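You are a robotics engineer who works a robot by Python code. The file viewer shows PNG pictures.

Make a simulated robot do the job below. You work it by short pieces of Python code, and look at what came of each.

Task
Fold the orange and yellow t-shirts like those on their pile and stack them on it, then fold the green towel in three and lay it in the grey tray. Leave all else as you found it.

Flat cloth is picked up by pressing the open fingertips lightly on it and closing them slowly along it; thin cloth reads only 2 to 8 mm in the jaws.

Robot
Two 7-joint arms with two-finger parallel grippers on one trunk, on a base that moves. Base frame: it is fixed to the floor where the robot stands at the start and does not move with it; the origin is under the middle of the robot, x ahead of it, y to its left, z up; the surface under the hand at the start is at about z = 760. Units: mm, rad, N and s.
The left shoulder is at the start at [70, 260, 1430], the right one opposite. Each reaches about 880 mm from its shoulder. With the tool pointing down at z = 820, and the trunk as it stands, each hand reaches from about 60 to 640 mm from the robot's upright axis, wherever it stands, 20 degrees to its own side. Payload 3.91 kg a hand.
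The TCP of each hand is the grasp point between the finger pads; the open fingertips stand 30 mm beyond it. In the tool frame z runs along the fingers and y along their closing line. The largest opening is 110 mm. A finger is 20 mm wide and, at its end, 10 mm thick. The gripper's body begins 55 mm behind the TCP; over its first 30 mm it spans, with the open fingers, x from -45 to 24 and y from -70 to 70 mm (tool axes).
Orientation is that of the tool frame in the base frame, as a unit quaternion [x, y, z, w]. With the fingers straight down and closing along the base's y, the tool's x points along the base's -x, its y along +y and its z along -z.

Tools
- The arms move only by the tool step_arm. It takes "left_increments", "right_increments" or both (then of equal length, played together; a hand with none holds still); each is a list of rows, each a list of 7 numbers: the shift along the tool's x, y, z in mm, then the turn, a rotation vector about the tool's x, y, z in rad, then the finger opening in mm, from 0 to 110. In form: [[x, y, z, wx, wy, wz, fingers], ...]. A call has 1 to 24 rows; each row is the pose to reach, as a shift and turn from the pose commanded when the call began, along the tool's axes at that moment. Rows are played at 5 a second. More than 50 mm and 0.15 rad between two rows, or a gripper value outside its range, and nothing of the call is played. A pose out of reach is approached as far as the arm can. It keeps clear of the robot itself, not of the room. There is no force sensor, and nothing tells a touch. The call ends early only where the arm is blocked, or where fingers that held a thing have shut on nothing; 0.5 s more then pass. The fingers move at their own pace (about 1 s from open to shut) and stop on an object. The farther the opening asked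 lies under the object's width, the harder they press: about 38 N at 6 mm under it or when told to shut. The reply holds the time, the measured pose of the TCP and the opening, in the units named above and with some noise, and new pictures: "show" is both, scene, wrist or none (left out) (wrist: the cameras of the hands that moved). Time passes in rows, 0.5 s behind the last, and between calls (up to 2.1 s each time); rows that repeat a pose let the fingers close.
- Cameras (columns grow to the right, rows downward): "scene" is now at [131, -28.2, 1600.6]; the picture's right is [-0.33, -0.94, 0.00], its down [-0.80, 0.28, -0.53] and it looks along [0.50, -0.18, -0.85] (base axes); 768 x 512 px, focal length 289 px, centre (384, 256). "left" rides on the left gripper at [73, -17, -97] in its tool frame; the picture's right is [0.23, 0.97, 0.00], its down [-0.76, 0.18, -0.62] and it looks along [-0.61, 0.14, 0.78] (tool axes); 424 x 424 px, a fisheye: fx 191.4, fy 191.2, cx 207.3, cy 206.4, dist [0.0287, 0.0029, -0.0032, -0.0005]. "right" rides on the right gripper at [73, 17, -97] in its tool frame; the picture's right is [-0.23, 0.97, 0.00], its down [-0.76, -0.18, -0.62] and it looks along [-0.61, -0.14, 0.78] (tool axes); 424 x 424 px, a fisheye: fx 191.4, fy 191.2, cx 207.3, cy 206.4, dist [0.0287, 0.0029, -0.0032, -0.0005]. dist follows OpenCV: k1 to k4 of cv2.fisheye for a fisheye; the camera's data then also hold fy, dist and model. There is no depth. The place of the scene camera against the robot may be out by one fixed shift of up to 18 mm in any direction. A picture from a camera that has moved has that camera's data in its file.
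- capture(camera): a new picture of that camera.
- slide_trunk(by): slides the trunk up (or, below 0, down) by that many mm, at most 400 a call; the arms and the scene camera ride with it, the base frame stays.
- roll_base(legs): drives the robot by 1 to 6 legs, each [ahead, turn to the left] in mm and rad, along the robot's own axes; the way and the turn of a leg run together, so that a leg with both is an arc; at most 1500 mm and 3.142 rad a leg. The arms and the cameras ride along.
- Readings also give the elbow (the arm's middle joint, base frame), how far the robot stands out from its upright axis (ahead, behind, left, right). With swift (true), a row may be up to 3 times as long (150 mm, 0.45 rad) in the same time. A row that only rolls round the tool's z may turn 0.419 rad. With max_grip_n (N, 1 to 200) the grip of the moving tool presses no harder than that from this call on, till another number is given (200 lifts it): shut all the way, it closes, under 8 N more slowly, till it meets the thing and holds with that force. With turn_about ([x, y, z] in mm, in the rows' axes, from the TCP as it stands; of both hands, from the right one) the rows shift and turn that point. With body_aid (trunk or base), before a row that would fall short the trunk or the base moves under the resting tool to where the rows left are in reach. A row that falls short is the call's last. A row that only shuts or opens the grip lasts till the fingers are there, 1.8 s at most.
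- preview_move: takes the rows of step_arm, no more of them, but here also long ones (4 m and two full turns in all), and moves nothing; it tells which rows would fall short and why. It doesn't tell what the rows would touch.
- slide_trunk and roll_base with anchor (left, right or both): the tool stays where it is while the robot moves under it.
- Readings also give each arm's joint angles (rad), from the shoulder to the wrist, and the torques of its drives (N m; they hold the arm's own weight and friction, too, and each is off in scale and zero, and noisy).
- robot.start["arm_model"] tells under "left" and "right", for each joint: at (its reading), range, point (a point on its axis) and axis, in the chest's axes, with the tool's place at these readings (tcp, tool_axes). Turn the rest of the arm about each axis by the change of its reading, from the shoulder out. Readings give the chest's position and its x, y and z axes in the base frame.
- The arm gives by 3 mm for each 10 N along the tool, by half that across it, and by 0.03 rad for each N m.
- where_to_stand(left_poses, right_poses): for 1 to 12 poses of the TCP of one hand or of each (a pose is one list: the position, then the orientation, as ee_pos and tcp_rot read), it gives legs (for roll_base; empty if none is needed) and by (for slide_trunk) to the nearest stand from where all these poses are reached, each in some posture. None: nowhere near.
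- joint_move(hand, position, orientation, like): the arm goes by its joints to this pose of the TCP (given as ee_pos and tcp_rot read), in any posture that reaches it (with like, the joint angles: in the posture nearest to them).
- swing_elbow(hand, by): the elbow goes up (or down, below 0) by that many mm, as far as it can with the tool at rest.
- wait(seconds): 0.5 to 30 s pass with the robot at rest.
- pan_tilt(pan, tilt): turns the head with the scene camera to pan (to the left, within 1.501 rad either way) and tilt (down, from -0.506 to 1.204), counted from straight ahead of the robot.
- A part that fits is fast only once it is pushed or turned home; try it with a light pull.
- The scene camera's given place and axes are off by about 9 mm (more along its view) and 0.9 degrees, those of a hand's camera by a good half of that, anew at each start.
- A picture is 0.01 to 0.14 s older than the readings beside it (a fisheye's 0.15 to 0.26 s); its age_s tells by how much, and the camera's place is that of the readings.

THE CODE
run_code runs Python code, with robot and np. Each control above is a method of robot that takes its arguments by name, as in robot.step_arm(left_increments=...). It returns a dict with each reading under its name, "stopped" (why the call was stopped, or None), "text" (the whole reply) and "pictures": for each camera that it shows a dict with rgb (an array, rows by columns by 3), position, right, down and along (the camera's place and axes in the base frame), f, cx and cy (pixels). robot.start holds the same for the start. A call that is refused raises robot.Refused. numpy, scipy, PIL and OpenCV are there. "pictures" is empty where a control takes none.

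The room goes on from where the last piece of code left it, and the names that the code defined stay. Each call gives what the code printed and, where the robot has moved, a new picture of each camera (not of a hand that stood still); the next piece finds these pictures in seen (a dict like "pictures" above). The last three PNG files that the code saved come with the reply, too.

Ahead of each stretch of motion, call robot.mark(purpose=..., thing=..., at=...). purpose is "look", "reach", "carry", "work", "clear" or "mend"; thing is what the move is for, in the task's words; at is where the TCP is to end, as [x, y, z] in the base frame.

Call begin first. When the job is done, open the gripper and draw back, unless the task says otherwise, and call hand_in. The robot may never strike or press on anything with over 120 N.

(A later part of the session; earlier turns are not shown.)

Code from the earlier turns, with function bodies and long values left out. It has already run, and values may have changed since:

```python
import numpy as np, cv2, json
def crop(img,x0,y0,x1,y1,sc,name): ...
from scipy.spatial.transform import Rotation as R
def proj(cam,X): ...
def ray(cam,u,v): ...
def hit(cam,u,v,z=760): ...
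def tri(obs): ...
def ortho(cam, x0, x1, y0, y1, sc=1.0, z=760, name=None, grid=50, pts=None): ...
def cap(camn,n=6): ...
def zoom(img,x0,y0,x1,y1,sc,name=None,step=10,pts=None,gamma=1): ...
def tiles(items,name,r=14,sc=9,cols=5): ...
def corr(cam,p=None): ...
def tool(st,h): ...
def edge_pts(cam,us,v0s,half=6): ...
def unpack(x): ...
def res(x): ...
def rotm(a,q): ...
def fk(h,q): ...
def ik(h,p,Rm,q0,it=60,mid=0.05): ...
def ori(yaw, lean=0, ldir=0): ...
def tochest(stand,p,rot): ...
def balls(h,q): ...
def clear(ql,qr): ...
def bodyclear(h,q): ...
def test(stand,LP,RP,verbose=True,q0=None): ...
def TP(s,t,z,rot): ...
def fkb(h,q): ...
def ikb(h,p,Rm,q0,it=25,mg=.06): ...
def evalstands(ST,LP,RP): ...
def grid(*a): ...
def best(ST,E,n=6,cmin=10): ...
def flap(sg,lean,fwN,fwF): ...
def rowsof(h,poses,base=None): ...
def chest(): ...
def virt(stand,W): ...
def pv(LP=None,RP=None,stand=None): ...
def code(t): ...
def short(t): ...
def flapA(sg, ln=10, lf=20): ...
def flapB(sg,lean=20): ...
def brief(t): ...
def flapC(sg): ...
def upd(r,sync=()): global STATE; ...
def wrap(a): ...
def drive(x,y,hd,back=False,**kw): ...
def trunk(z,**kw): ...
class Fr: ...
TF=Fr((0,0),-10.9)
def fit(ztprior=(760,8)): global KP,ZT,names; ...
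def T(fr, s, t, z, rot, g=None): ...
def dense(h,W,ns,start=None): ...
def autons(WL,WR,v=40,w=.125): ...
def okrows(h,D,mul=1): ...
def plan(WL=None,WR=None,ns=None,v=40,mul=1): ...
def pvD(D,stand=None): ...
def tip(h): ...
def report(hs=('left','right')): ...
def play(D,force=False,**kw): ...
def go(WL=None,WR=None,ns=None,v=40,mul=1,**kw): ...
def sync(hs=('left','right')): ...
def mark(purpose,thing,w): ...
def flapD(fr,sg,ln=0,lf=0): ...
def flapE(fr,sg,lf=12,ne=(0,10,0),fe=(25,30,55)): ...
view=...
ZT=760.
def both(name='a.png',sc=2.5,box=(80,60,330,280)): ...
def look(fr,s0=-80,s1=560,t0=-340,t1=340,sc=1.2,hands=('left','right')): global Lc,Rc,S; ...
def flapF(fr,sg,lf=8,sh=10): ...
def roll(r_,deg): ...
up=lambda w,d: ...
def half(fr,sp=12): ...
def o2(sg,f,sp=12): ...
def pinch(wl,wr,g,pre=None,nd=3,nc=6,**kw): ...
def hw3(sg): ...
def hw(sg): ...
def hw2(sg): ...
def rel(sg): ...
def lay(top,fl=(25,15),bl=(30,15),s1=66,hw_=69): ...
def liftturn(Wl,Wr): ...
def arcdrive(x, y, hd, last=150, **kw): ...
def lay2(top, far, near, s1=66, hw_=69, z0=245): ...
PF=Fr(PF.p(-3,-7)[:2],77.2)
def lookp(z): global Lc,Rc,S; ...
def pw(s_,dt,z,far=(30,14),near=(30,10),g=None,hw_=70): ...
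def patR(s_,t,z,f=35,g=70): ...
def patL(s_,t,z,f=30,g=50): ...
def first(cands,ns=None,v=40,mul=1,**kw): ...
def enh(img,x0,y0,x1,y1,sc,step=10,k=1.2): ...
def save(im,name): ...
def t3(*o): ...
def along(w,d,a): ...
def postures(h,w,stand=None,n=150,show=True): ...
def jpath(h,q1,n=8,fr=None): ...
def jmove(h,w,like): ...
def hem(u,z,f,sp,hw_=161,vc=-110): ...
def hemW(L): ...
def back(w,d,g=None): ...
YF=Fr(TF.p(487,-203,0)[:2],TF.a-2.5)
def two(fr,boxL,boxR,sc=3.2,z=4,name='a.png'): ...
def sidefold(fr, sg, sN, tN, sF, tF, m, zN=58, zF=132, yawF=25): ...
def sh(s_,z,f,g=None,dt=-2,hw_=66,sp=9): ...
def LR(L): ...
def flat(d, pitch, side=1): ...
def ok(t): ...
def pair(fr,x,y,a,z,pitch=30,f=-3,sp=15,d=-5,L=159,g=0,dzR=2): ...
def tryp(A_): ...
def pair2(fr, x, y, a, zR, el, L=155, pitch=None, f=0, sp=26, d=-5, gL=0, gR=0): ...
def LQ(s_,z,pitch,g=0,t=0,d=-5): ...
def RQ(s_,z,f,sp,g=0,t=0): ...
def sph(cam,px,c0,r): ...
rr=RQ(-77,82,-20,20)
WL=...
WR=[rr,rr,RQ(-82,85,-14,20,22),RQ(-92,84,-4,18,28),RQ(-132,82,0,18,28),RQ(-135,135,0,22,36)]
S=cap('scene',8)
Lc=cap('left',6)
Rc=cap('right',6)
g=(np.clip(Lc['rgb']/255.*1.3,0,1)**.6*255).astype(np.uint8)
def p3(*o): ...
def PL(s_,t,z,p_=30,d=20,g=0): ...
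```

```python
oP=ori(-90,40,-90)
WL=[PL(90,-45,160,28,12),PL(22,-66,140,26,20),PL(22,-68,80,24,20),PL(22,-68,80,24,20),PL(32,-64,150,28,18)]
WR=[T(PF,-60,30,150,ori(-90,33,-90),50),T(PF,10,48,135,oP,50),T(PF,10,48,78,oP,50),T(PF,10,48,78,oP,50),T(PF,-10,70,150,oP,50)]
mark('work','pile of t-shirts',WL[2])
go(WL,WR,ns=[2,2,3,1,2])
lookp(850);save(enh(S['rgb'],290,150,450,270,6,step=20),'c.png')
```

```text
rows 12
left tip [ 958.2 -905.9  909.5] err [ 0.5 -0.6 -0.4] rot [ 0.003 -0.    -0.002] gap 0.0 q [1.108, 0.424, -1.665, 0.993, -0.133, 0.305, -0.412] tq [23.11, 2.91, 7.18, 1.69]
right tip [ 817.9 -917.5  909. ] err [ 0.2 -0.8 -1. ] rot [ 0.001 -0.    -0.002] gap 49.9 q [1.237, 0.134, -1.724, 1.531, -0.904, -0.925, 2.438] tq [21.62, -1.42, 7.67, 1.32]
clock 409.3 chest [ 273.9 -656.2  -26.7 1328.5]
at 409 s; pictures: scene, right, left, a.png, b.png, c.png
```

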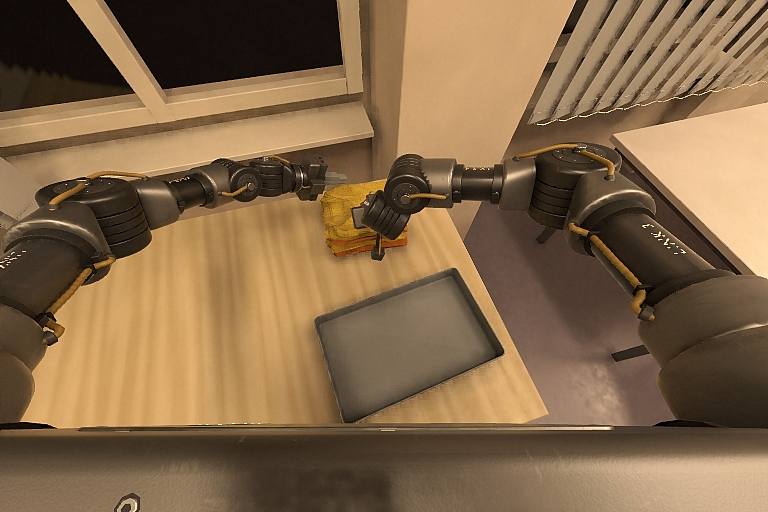

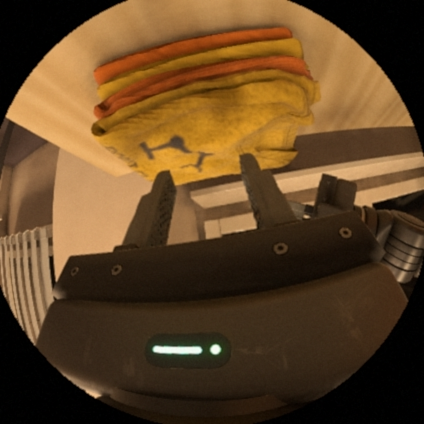

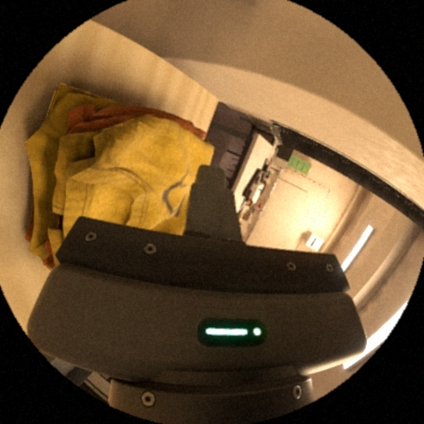

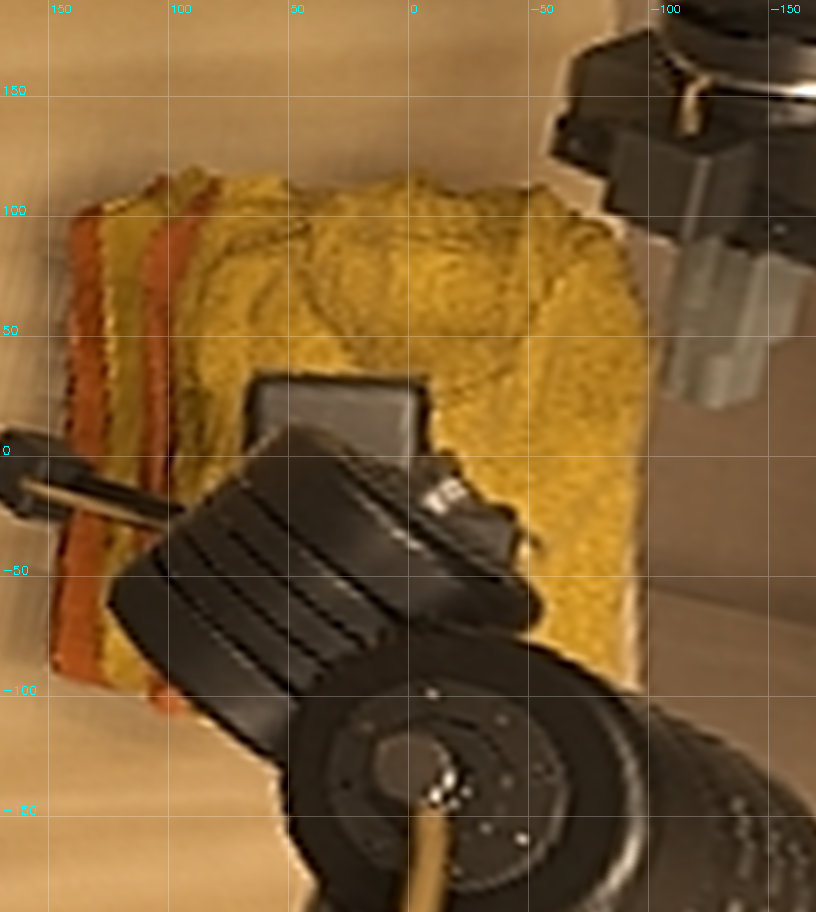

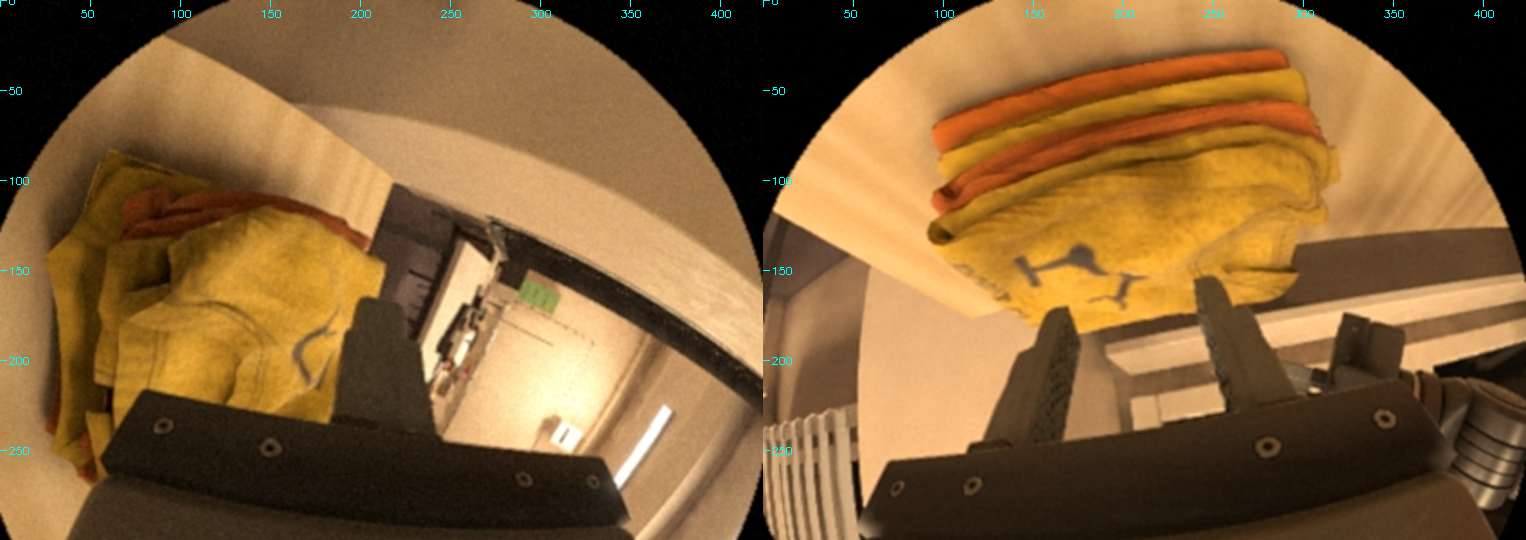

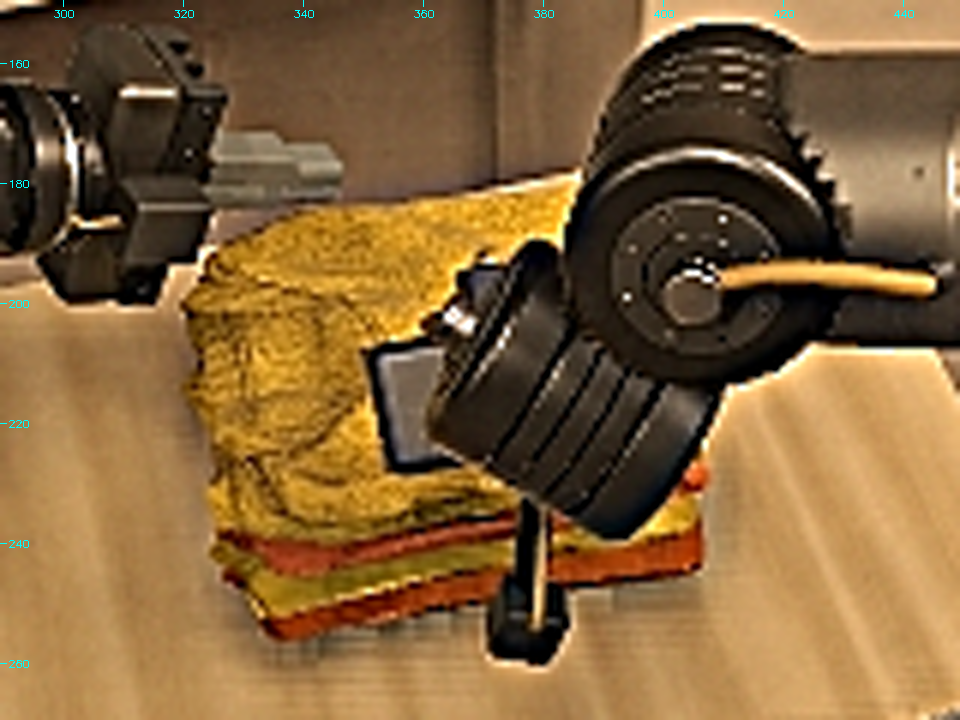

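```python
c=chest();BF=Fr(c[:2],c[2])
wl=T(BF,520,240,150,ori(0,38,-5),40);wr=T(BF,520,-240,150,ori(0,38,5),40)
print(ok(pvD(plan([wl],[wr]))))
postures('left',wl);postures('right',wr)
print(Rc['position'].round(),YF.inv(tip('right')))
```

```text
OK
    [ 1.14  0.8  -1.69  2.09 -0.84 -1.04  2.46] elbow [ 328.  510. -122.]
    [ 0.82  0.79 -1.22  2.08 -1.03 -1.08  2.32] elbow [ 287.  509. -186.]
    [ 0.53  0.68 -0.76  2.07 -1.25 -1.14  2.17] elbow [ 245.  481. -254.]
    [ 0.09 -0.02 -0.24  2.08  1.05 -1.46 -0.83] elbow [ 135.  246. -374.]
    [ 0.04 -0.06 -0.12  2.1   0.59 -1.46 -0.51] elbow [ 114.  234. -376.]
    [ 0.01 -0.11  0.02  2.1   0.14 -1.45 -0.2 ] elbow [ 105.  221. -376.]
    [ 0.03 -0.16  0.21  2.1  -0.43 -1.45  0.18] elbow [ 111.  206. -373.]
    [ 0.08 -0.2   0.35  2.08 -0.89 -1.46  0.5 ] elbow [ 130.  197. -369.]
    [ 1.05  0.81 -1.56  2.09 -0.89 -1.05  2.42] elbow [ 317. -512. -140.]
    [ 0.73  0.77 -1.08  2.08 -1.09 -1.1   2.28] elbow [ 275. -504. -206.]
    [ 0.09 -0.02 -0.23  2.08  1.   -1.46 -0.79] elbow [ 133. -244. -374.]
    [ 0.03 -0.07 -0.1   2.1   0.53 -1.45 -0.47] elbow [ 112. -232. -376.]
    [ 0.01 -0.11  0.05  2.1   0.06 -1.45 -0.15] elbow [ 105. -219. -376.]
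    [ 0.03 -0.16  0.21  2.1  -0.42 -1.45  0.18] elbow [ 111. -206. -373.]
    [ 0.08 -0.19  0.35  2.09 -0.87 -1.46  0.49] elbow [ 129. -197. -370.]
[ 688. -870.  960.] [ 512.86833221 -521.40060549  909.01817644]
at 409 s; pictures: scene
```

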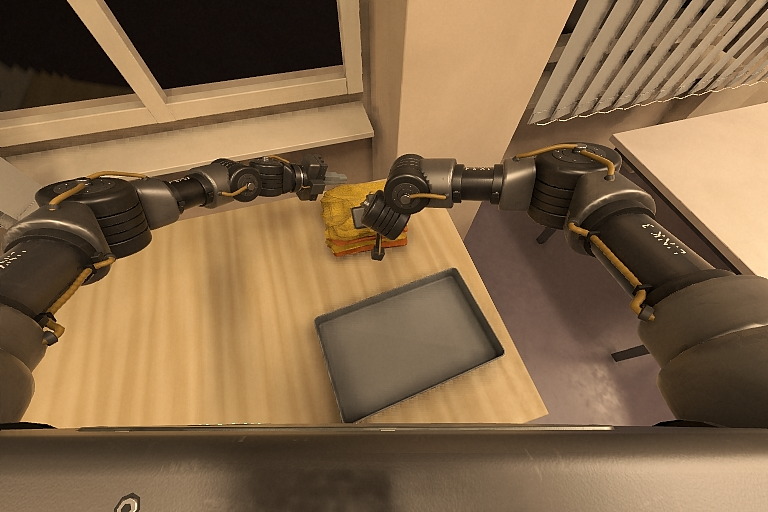

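```python
wl=T(BF,520,250,140,ori(0,50,-5),40);wr=T(BF,520,-250,140,ori(0,50,5),40)
mark('clear','pile of t-shirts',wl)
go([up(T(BF,620,150,160,ori(-35,55,-35),30),0),wl],[T(BF,560,-110,150,ori(0,45,10),40),wr],v=45)
S=cap('scene',8);view(TF,S,480,1220,-1060,-500,1.6,'a.png',z=813);save(enh(S['rgb'],290,150,450,270,6,step=20),'c.png')
```

```text
rows 19
left tip [ 851.4 -667.3  900.1] err [ 0.6 -0.4  0.1] rot [-0.001  0.001  0.003] gap 41.0 q [0.393, 0.838, -1.124, 2.089, 0.237, -1.086, 1.091] tq [11.39, 8.4, 5.73, 6.41]
right tip [  625.9 -1114.2   899.1] err [ 0.2 -0.9 -0.8] rot [0.005 0.002 0.002] gap 41.0 q [1.257, 0.78, -2.337, 2.08, 0.518, -1.126, 1.639] tq [15.97, 2.89, 5.34, 2.86]
clock 414.2 chest [ 273.7 -656.   -26.7 1328.9]
at 414 s; pictures: scene, right, left, a.png, c.png
```

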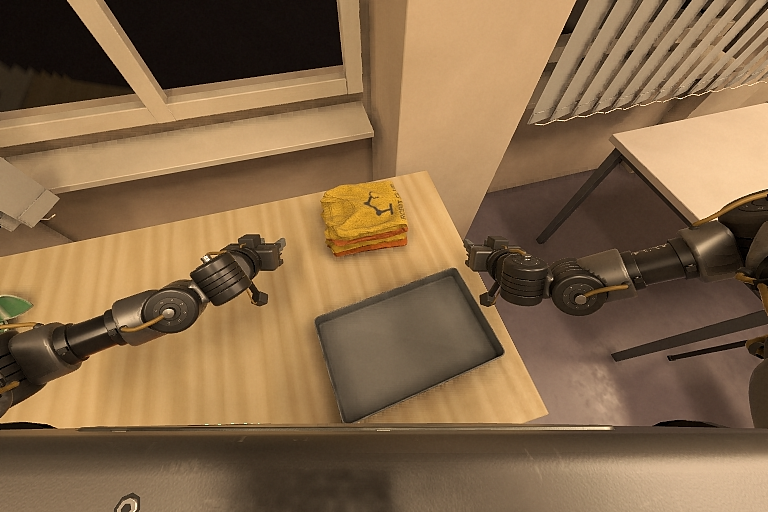

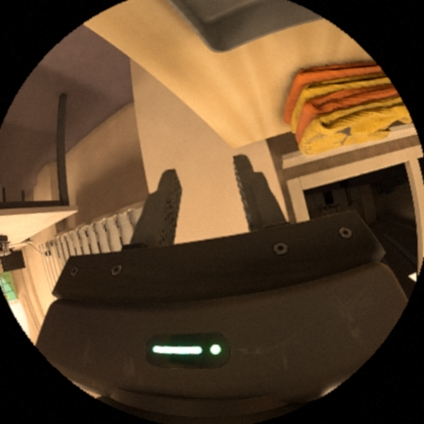

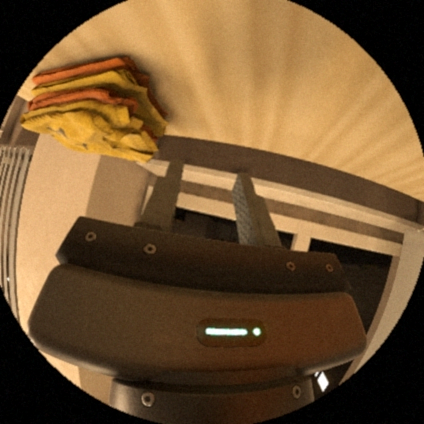

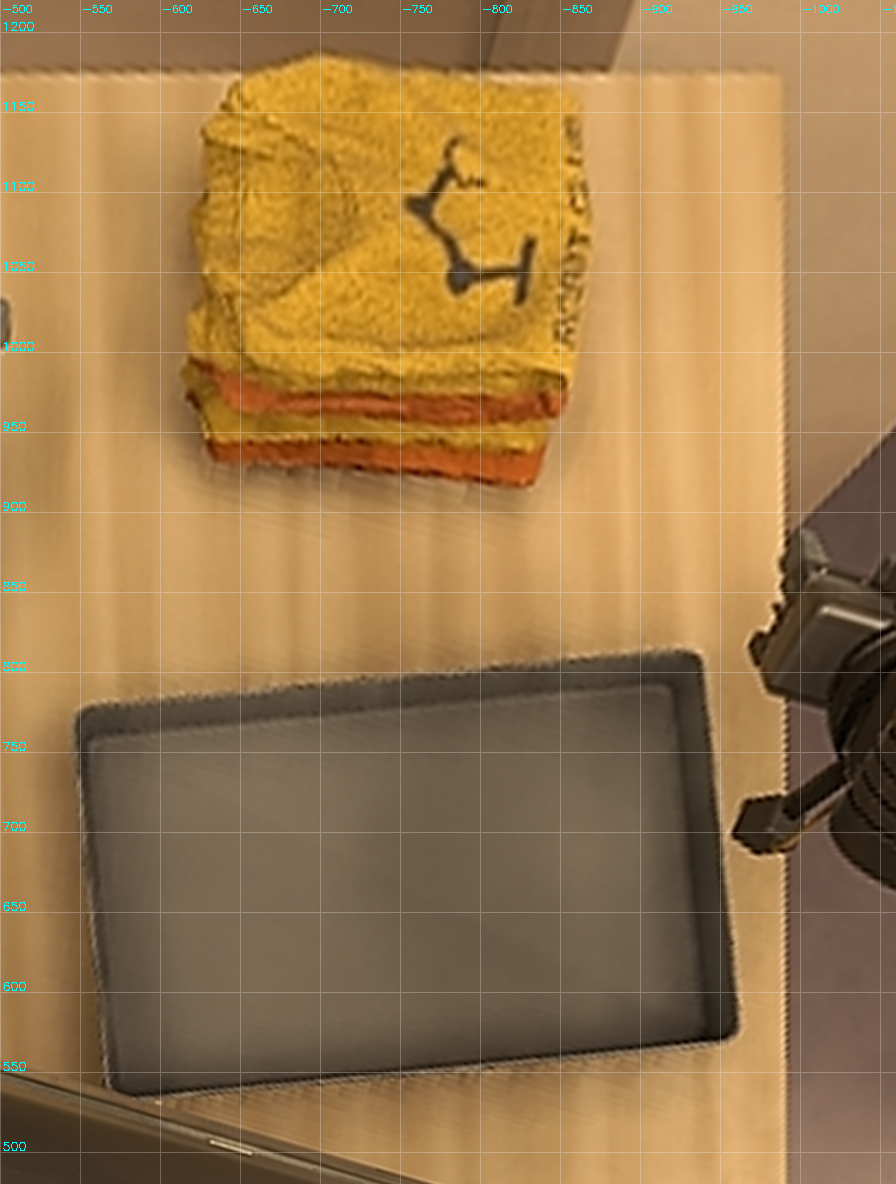

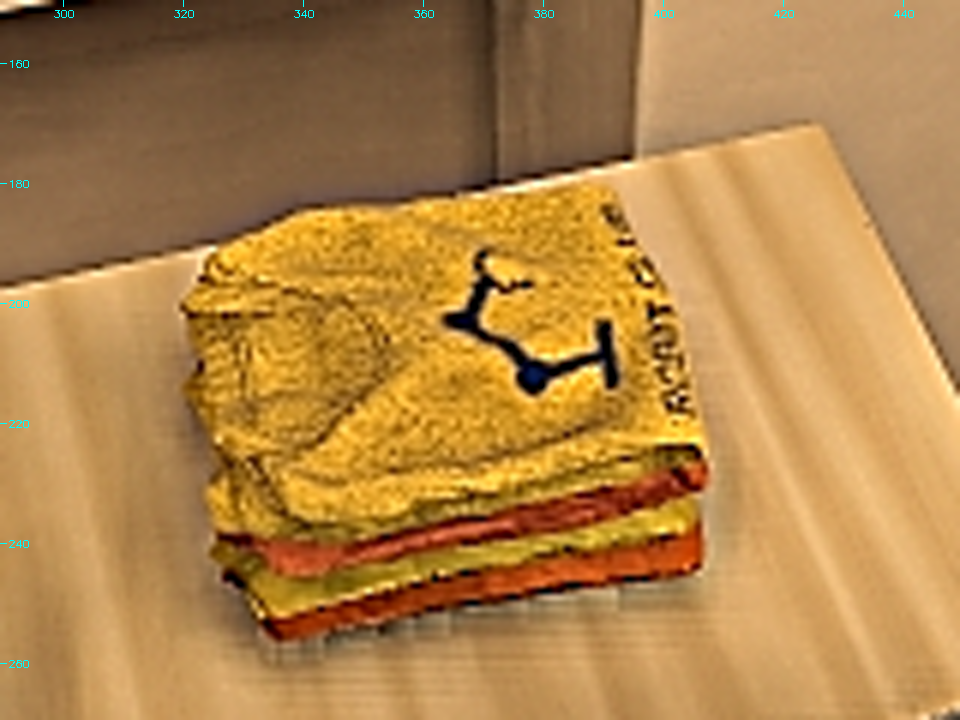

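```python
TR=Fr(TF.p(674,-754,0)[:2],TF.a+5.4)
def backdrive(b,x,y,hd,last=130,**kw):
    c=chest();p=c[:2]-b*np.array([np.cos(np.radians(c[2])),np.sin(np.radians(c[2]))])
    e=np.array([x,y])-last*np.array([np.cos(np.radians(hd)),np.sin(np.radians(hd))]);d=e-p;a=np.degrees(np.arctan2(d[1],d[0]))
    rr=70;th=np.radians(wrap(hd-a));cut=rr*np.tan(abs(th)/2)
    legs=[[-b,0],[0,np.radians(wrap(a-c[2]))],[np.linalg.norm(d)-cut,0],[rr*abs(th),th],[last-cut,0]]
    legs=[[float(a),float(b)] for a,b in legs if abs(a)>1 or abs(b)>.01]
    r=upd(robot.roll_base(legs=legs,**kw),('left','right'));print(np.round(legs,2).tolist(),'->',chest().round(1),'TF',TF.inv(chest()[:2]).round(),round(chest()[2]-TF.a,1));return r
mark('reach','green towel',TF.p(960,280,800))
g=TF.p(385,125,0);backdrive(135,g[0],g[1],TF.a+10,last=125)
S=cap('scene',10);view(TF,S,820,1180,100,500,2.6,'a.png',z=ZT+20,grid=20)
Lc=cap('left',4);Rc=cap('right',4);save([zoom(c['rgb'],0,0,424,300,1.8,step=50) for c in (Lc,Rc)],'b.png')
```

```text
[[-135.0, 0.0], [0.0, 1.85], [600.0, 0.0], [97.85, -1.4], [66.17, 0.0]] -> [ 422.8   46.8   -4.  1328.9] TF [406. 126.   0.] 6.9
at 428 s; pictures: scene, right, left, a.png, b.png
```

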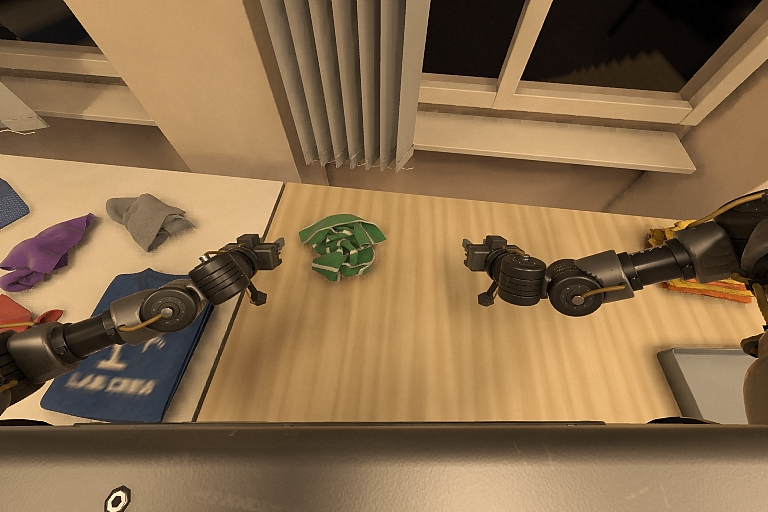

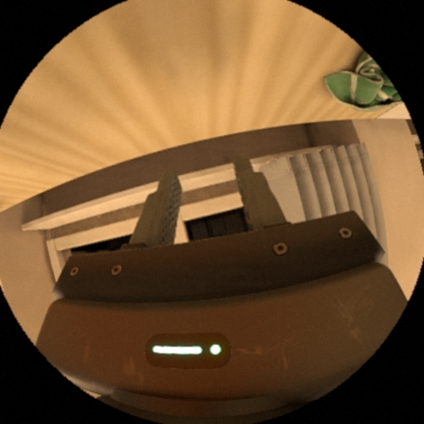

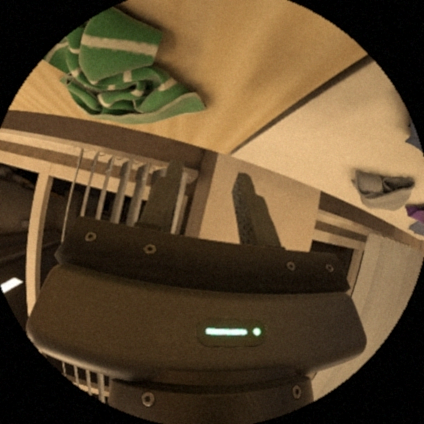

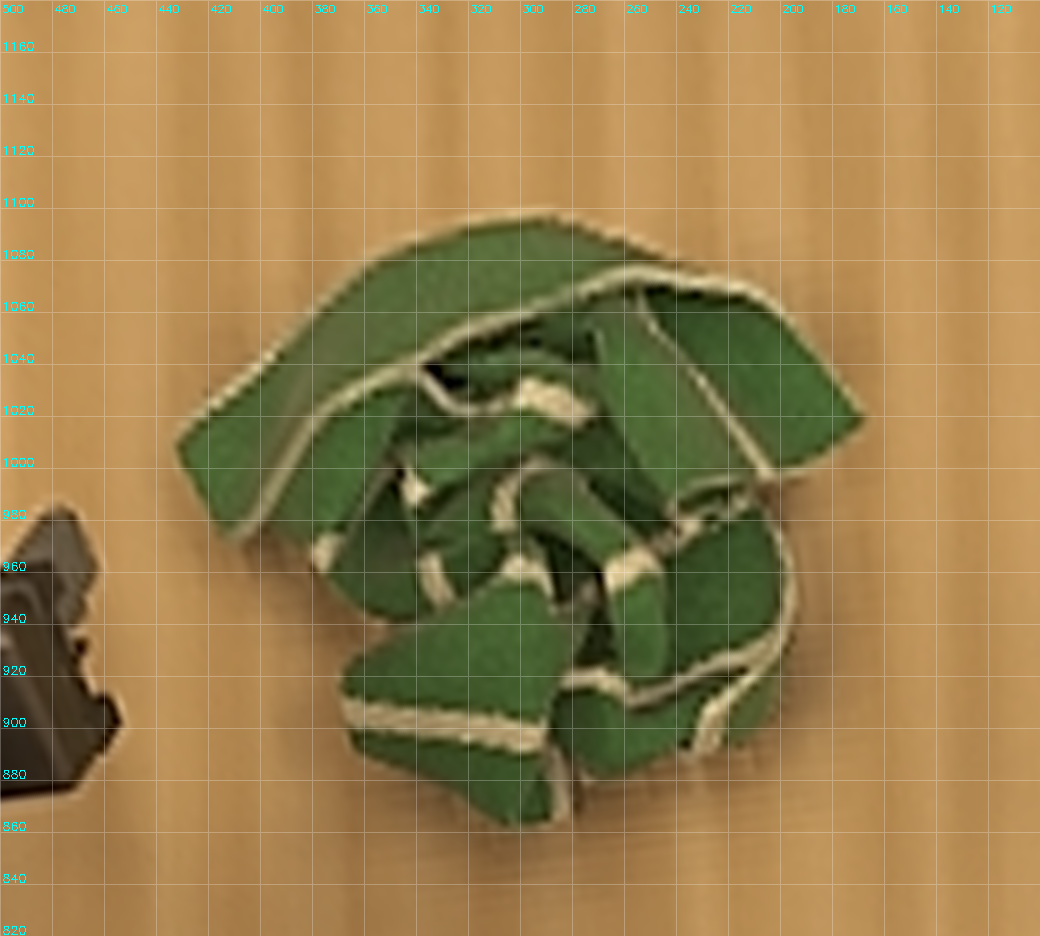

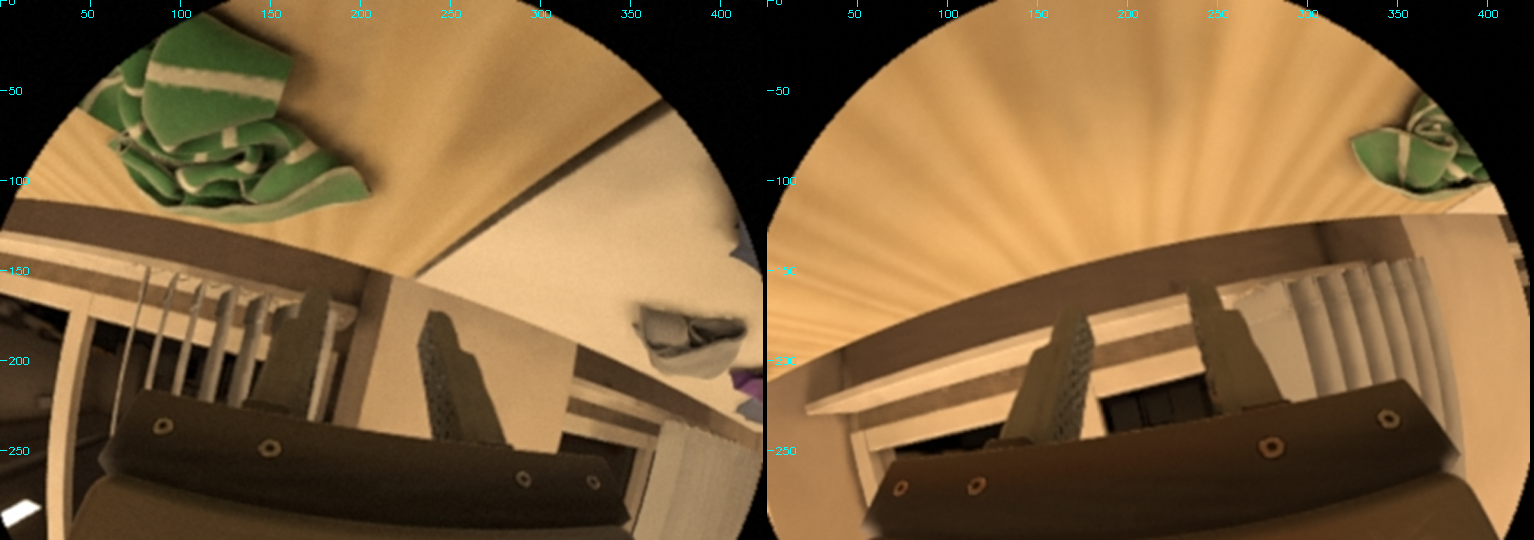

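```python
Lc=cap('left',8);Rc=cap('right',8)
gam=lambda im,k=1.3,g=.7:(np.clip(im/255.*k,0,1)**g*255).astype(np.uint8)
save(enh(gam(S['rgb'],1.1,.8),292,205,395,290,10,k=.7),'a.png')
save([enh(gam(Lc['rgb']),40,0,220,135,5.5),enh(gam(Rc['rgb']),315,45,415,125,5.5)],'b.png')
```

```text
at 428 s; pictures: a.png, b.png
```

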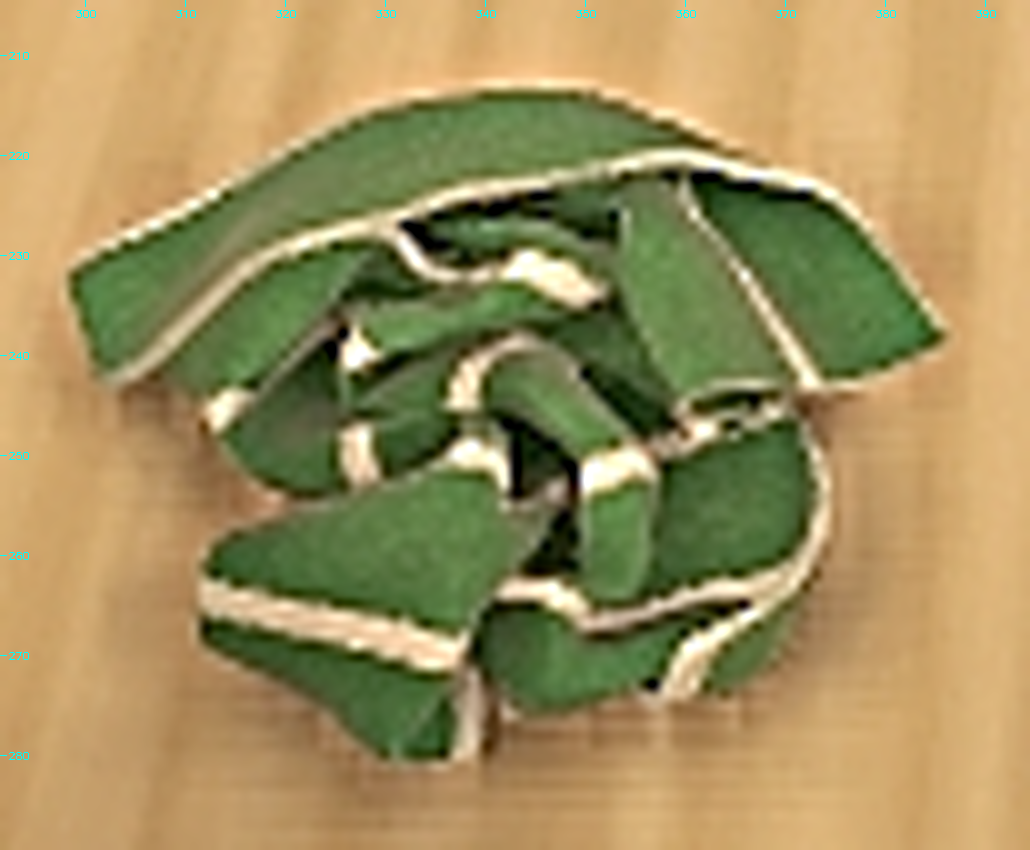

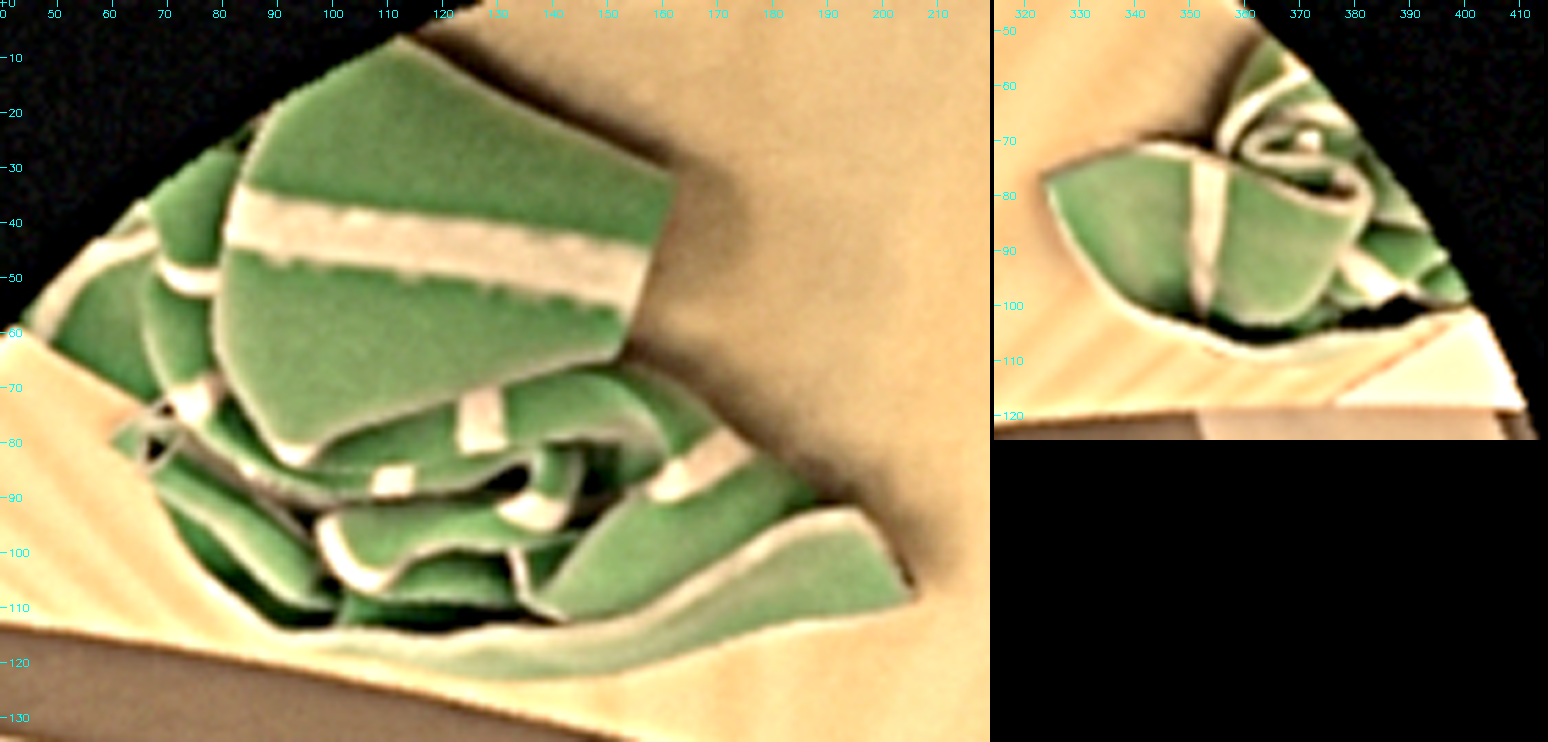

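```python
print('A',t3((S,386,238),(Rc,324,78)),t3((S,386,238),(Lc,60,80)))
print('A stripe2 end',t3((S,372.5,242.5),(Rc,353,73)))
print('ridge R',t3((S,374,223.5),(Rc,340,102)))
print('B',t3((S,303,242.5),(Lc,195,93)),'B2',t3((S,298.5,232),(Lc,205,108)))
print('ridge L',t3((S,318,231),(Lc,168,105)),t3((S,330.5,227),(Lc,143,113)))
print('stripe next',t3((S,314,246),(Lc,174,80)))
print('C',t3((S,311.5,268),(Lc,162,32)),t3((S,311.5,264),(Lc,157,50)),t3((S,338,270),(Lc,81,39)))
```

```text
A (array([1030.1,  167.6,  766.5]), [1.6, 1.6]) (array([1026.2,  167.8,  769. ]), [0.5, 0.5])
A stripe2 end (array([1000.9,  206.1,  776. ]), [0.4, 0.4])
ridge R (array([1057.2,  207.6,  797.9]), [1.8, 1.8])
B (array([972.4, 408.4, 781.4]), [0.4, 0.4]) B2 (array([1008.1,  430.6,  778.7]), [1.8, 1.8])
ridge L (array([1016.6,  374. ,  785.1]), [1.0, 1.0]) (array([1026.6,  337.6,  801.6]), [3.9, 3.9])
stripe next (array([969.8, 376.7, 772.1]), [0.4, 0.4])
C (array([888.9, 361.6, 781.1]), [4.4, 4.4]) (array([897.1, 361.6, 795.4]), [1.6, 1.6]) (array([886. , 284.9, 801.6]), [0.2, 0.2])
at 428 s; pictures: none, as the robot has not moved
```

```python
C=[]
for ln in (12,16,22):
    C.append(([T(TF,980,398,85,ori(-38,ln,-10),50)],[T(TF,1028,180,85,ori(54,ln,30),50)]))
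mark('reach','green towel',C[0][1][0])
first(C,v=45)
S=cap('scene',4);Lc=cap('left',6);Rc=cap('right',6)
two(TF,(900,1140,260,480),(920,1160,100,320),3.2,z=20)
save([enh(gam(Lc['rgb'],1.1,.8),70,20,330,240,3,step=20),enh(gam(Rc['rgb'],1.1,.8),90,20,350,240,3,step=20)],'b.png')
```

```text
candidate 0
rows 8
left tip [1038.8  204.9  843.7] err [ 1.3 -0.7 -1.2] rot [ 0.003  0.004 -0.001] gap 50.1 q [1.004, 0.417, -1.161, 1.239, -1.306, -0.606, 1.365] tq [21.65, 3.57, 6.66, 4.07]
right tip [1044.4  -18.4  843.3] err [ 1.1 -0.8 -1.6] rot [0.001 0.006 0.002] gap 49.9 q [1.382, -0.072, -2.075, 0.948, -0.902, -0.012, 1.855] tq [24.55, -0.97, 4.85, -2.13]
clock 430.1 chest [ 425.1   46.1   -4.  1328.7]
at 430 s; pictures: scene, right, left, a.png, b.png
```

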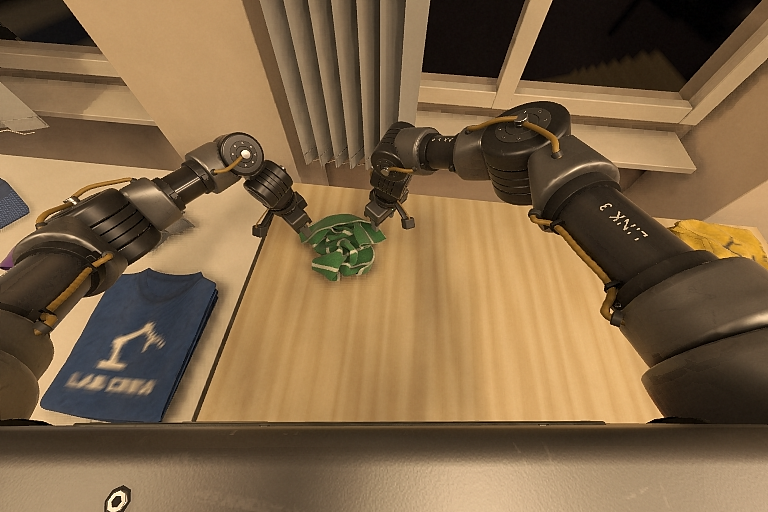

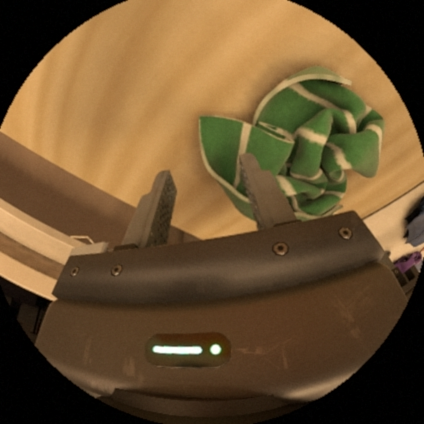

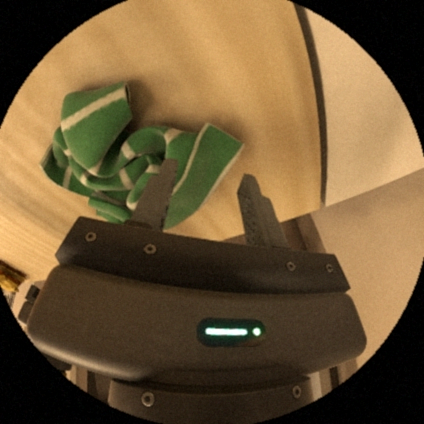

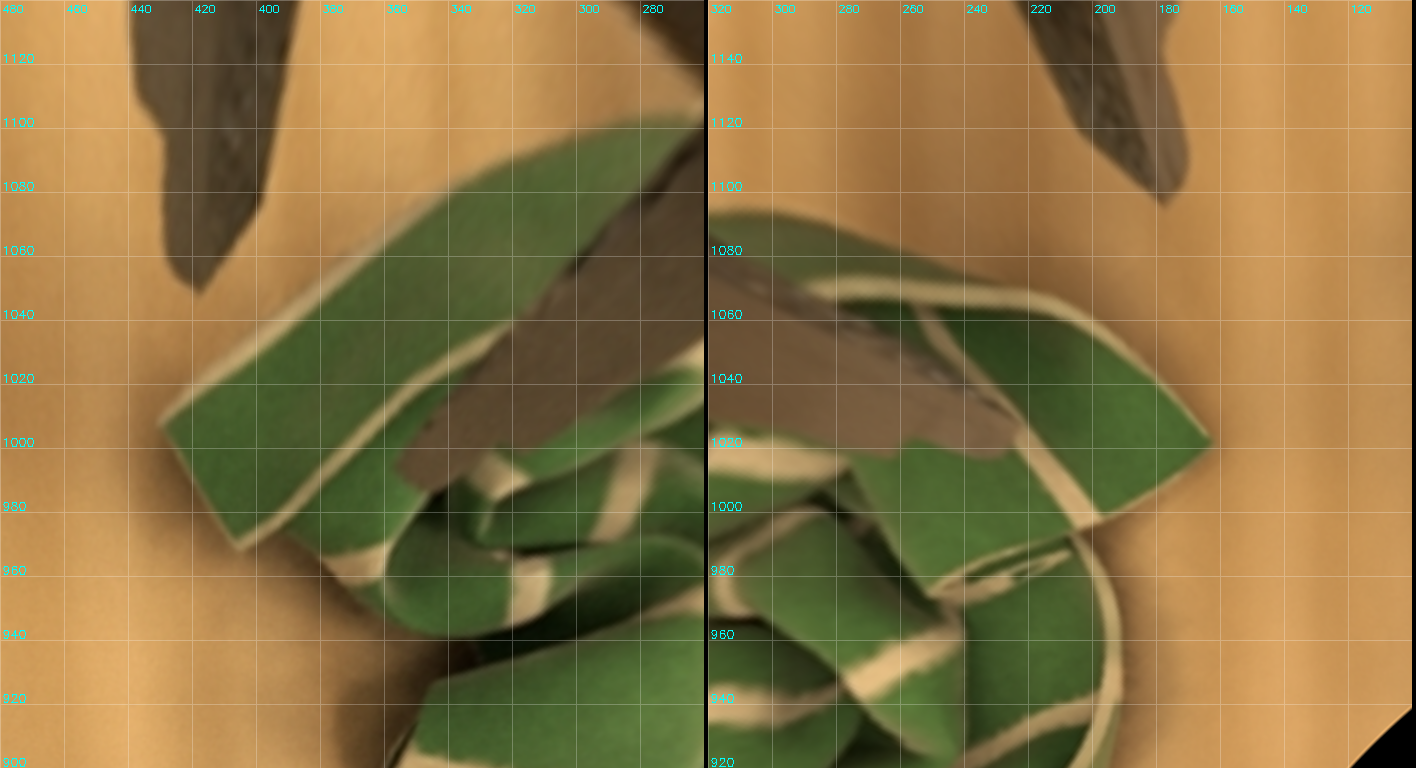

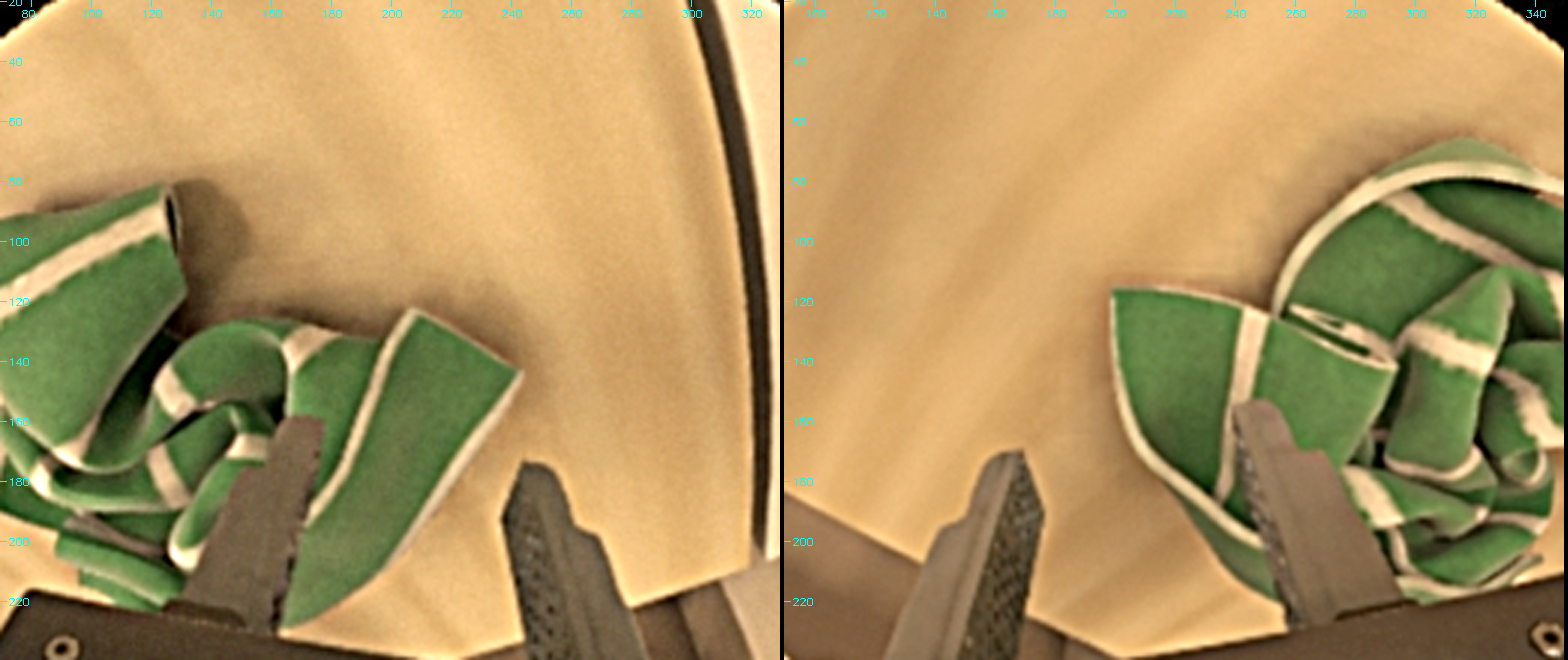

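```python
print('B',t3((S,303,242.5),(Lc,207.5,122.5)),'B2',t3((S,298.5,232),(Lc,243.5,143)))
print('edgeL',t3((S,318,231),(Lc,190,162)))
print('lower stripe end',t3((S,314,246.5),(Lc,175,129)))
print('A',t3((S,386,238),(Rc,198.5,116)),'As',t3((S,372.5,242.5),(Rc,246,123)),'edge',t3((S,374,223.5),(Rc,209,169)))
save(enh(gam(S['rgb'],1.1,.8),292,205,395,290,10,k=.7),'a.png')
```

```text
B (array([968. , 406.3, 786.3]), [2.1, 2.1]) B2 (array([1007.2,  430.5,  780.9]), [0.8, 0.8])
edgeL (array([1005.8,  369.7,  789. ]), [6.7, 6.7])
lower stripe end (array([962.2, 373.6, 779.8]), [2.1, 2.1])
A (array([1029. ,  166.7,  764.2]), [1.6, 1.6]) As (array([999.6, 203.7, 775.7]), [2.7, 2.7]) edge (array([1061.2,  208.6,  787.4]), [1.4, 1.4])
at 430 s; pictures: a.png
```

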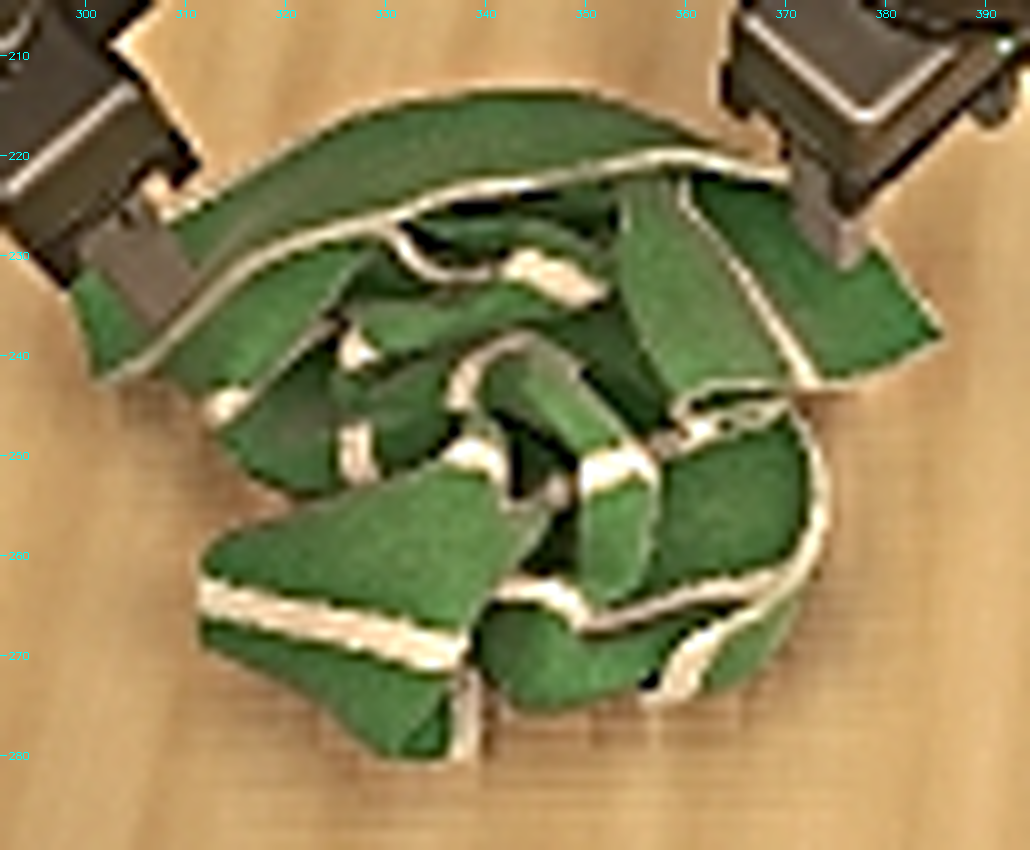

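```python
oB=flat(-15,42);yb=TF.R.apply(oB.apply([0,1,0]));yb=yb*np.sign(yb[2])
def LB(u,v,z,g,gg=None):
    w=T(TF,u,v,z,oB,g);return (w[0]+yb*(g if gg is None else gg)/2,w[1],g)
oA=roll(ori(52,12,40),-1.5)
WL=[LB(940,415,45,36),LB(950,413,13,36),LB(977,405.5,12,36),LB(978,405,22,36),LB(991,402,22,36)]
wa=T(TF,1035,185,1.8,oA,36)
WR=[up(wa,60),up(wa,45),up(wa,25),up(wa,10),wa]
print(TF.R.inv().apply(oA.apply([0,1,0])))
mark('reach','green towel',wa)
go(WL,WR,ns=[3,2,2,1,2])
Lc,Rc=both('b.png',3,(90,60,330,260))
```

```text
[-0.89047579  0.45468983 -0.01760754]
rows 17
left tip [1061.1  202.2  794.2] err [ 1.2  0.2 -1.3] rot [-0.003  0.    -0.   ] gap 36.0 q [0.836, 0.642, -1.627, 1.445, 0.01, -0.518, -0.222] tq [17.46, 4.34, 6.74, 3.7]
right tip [1052.6  -13.6  764.4] err [1.4 0.3 2.6] rot [0.005 0.005 0.004] gap 35.9 q [1.166, -0.241, -2.232, 0.405, -0.754, 0.272, 1.714] tq [19.03, -3.14, 1.51, -2.39]
clock 434.7 chest [ 424.    46.6   -4.  1328.5]
at 435 s; pictures: scene, right, left, b.png
```

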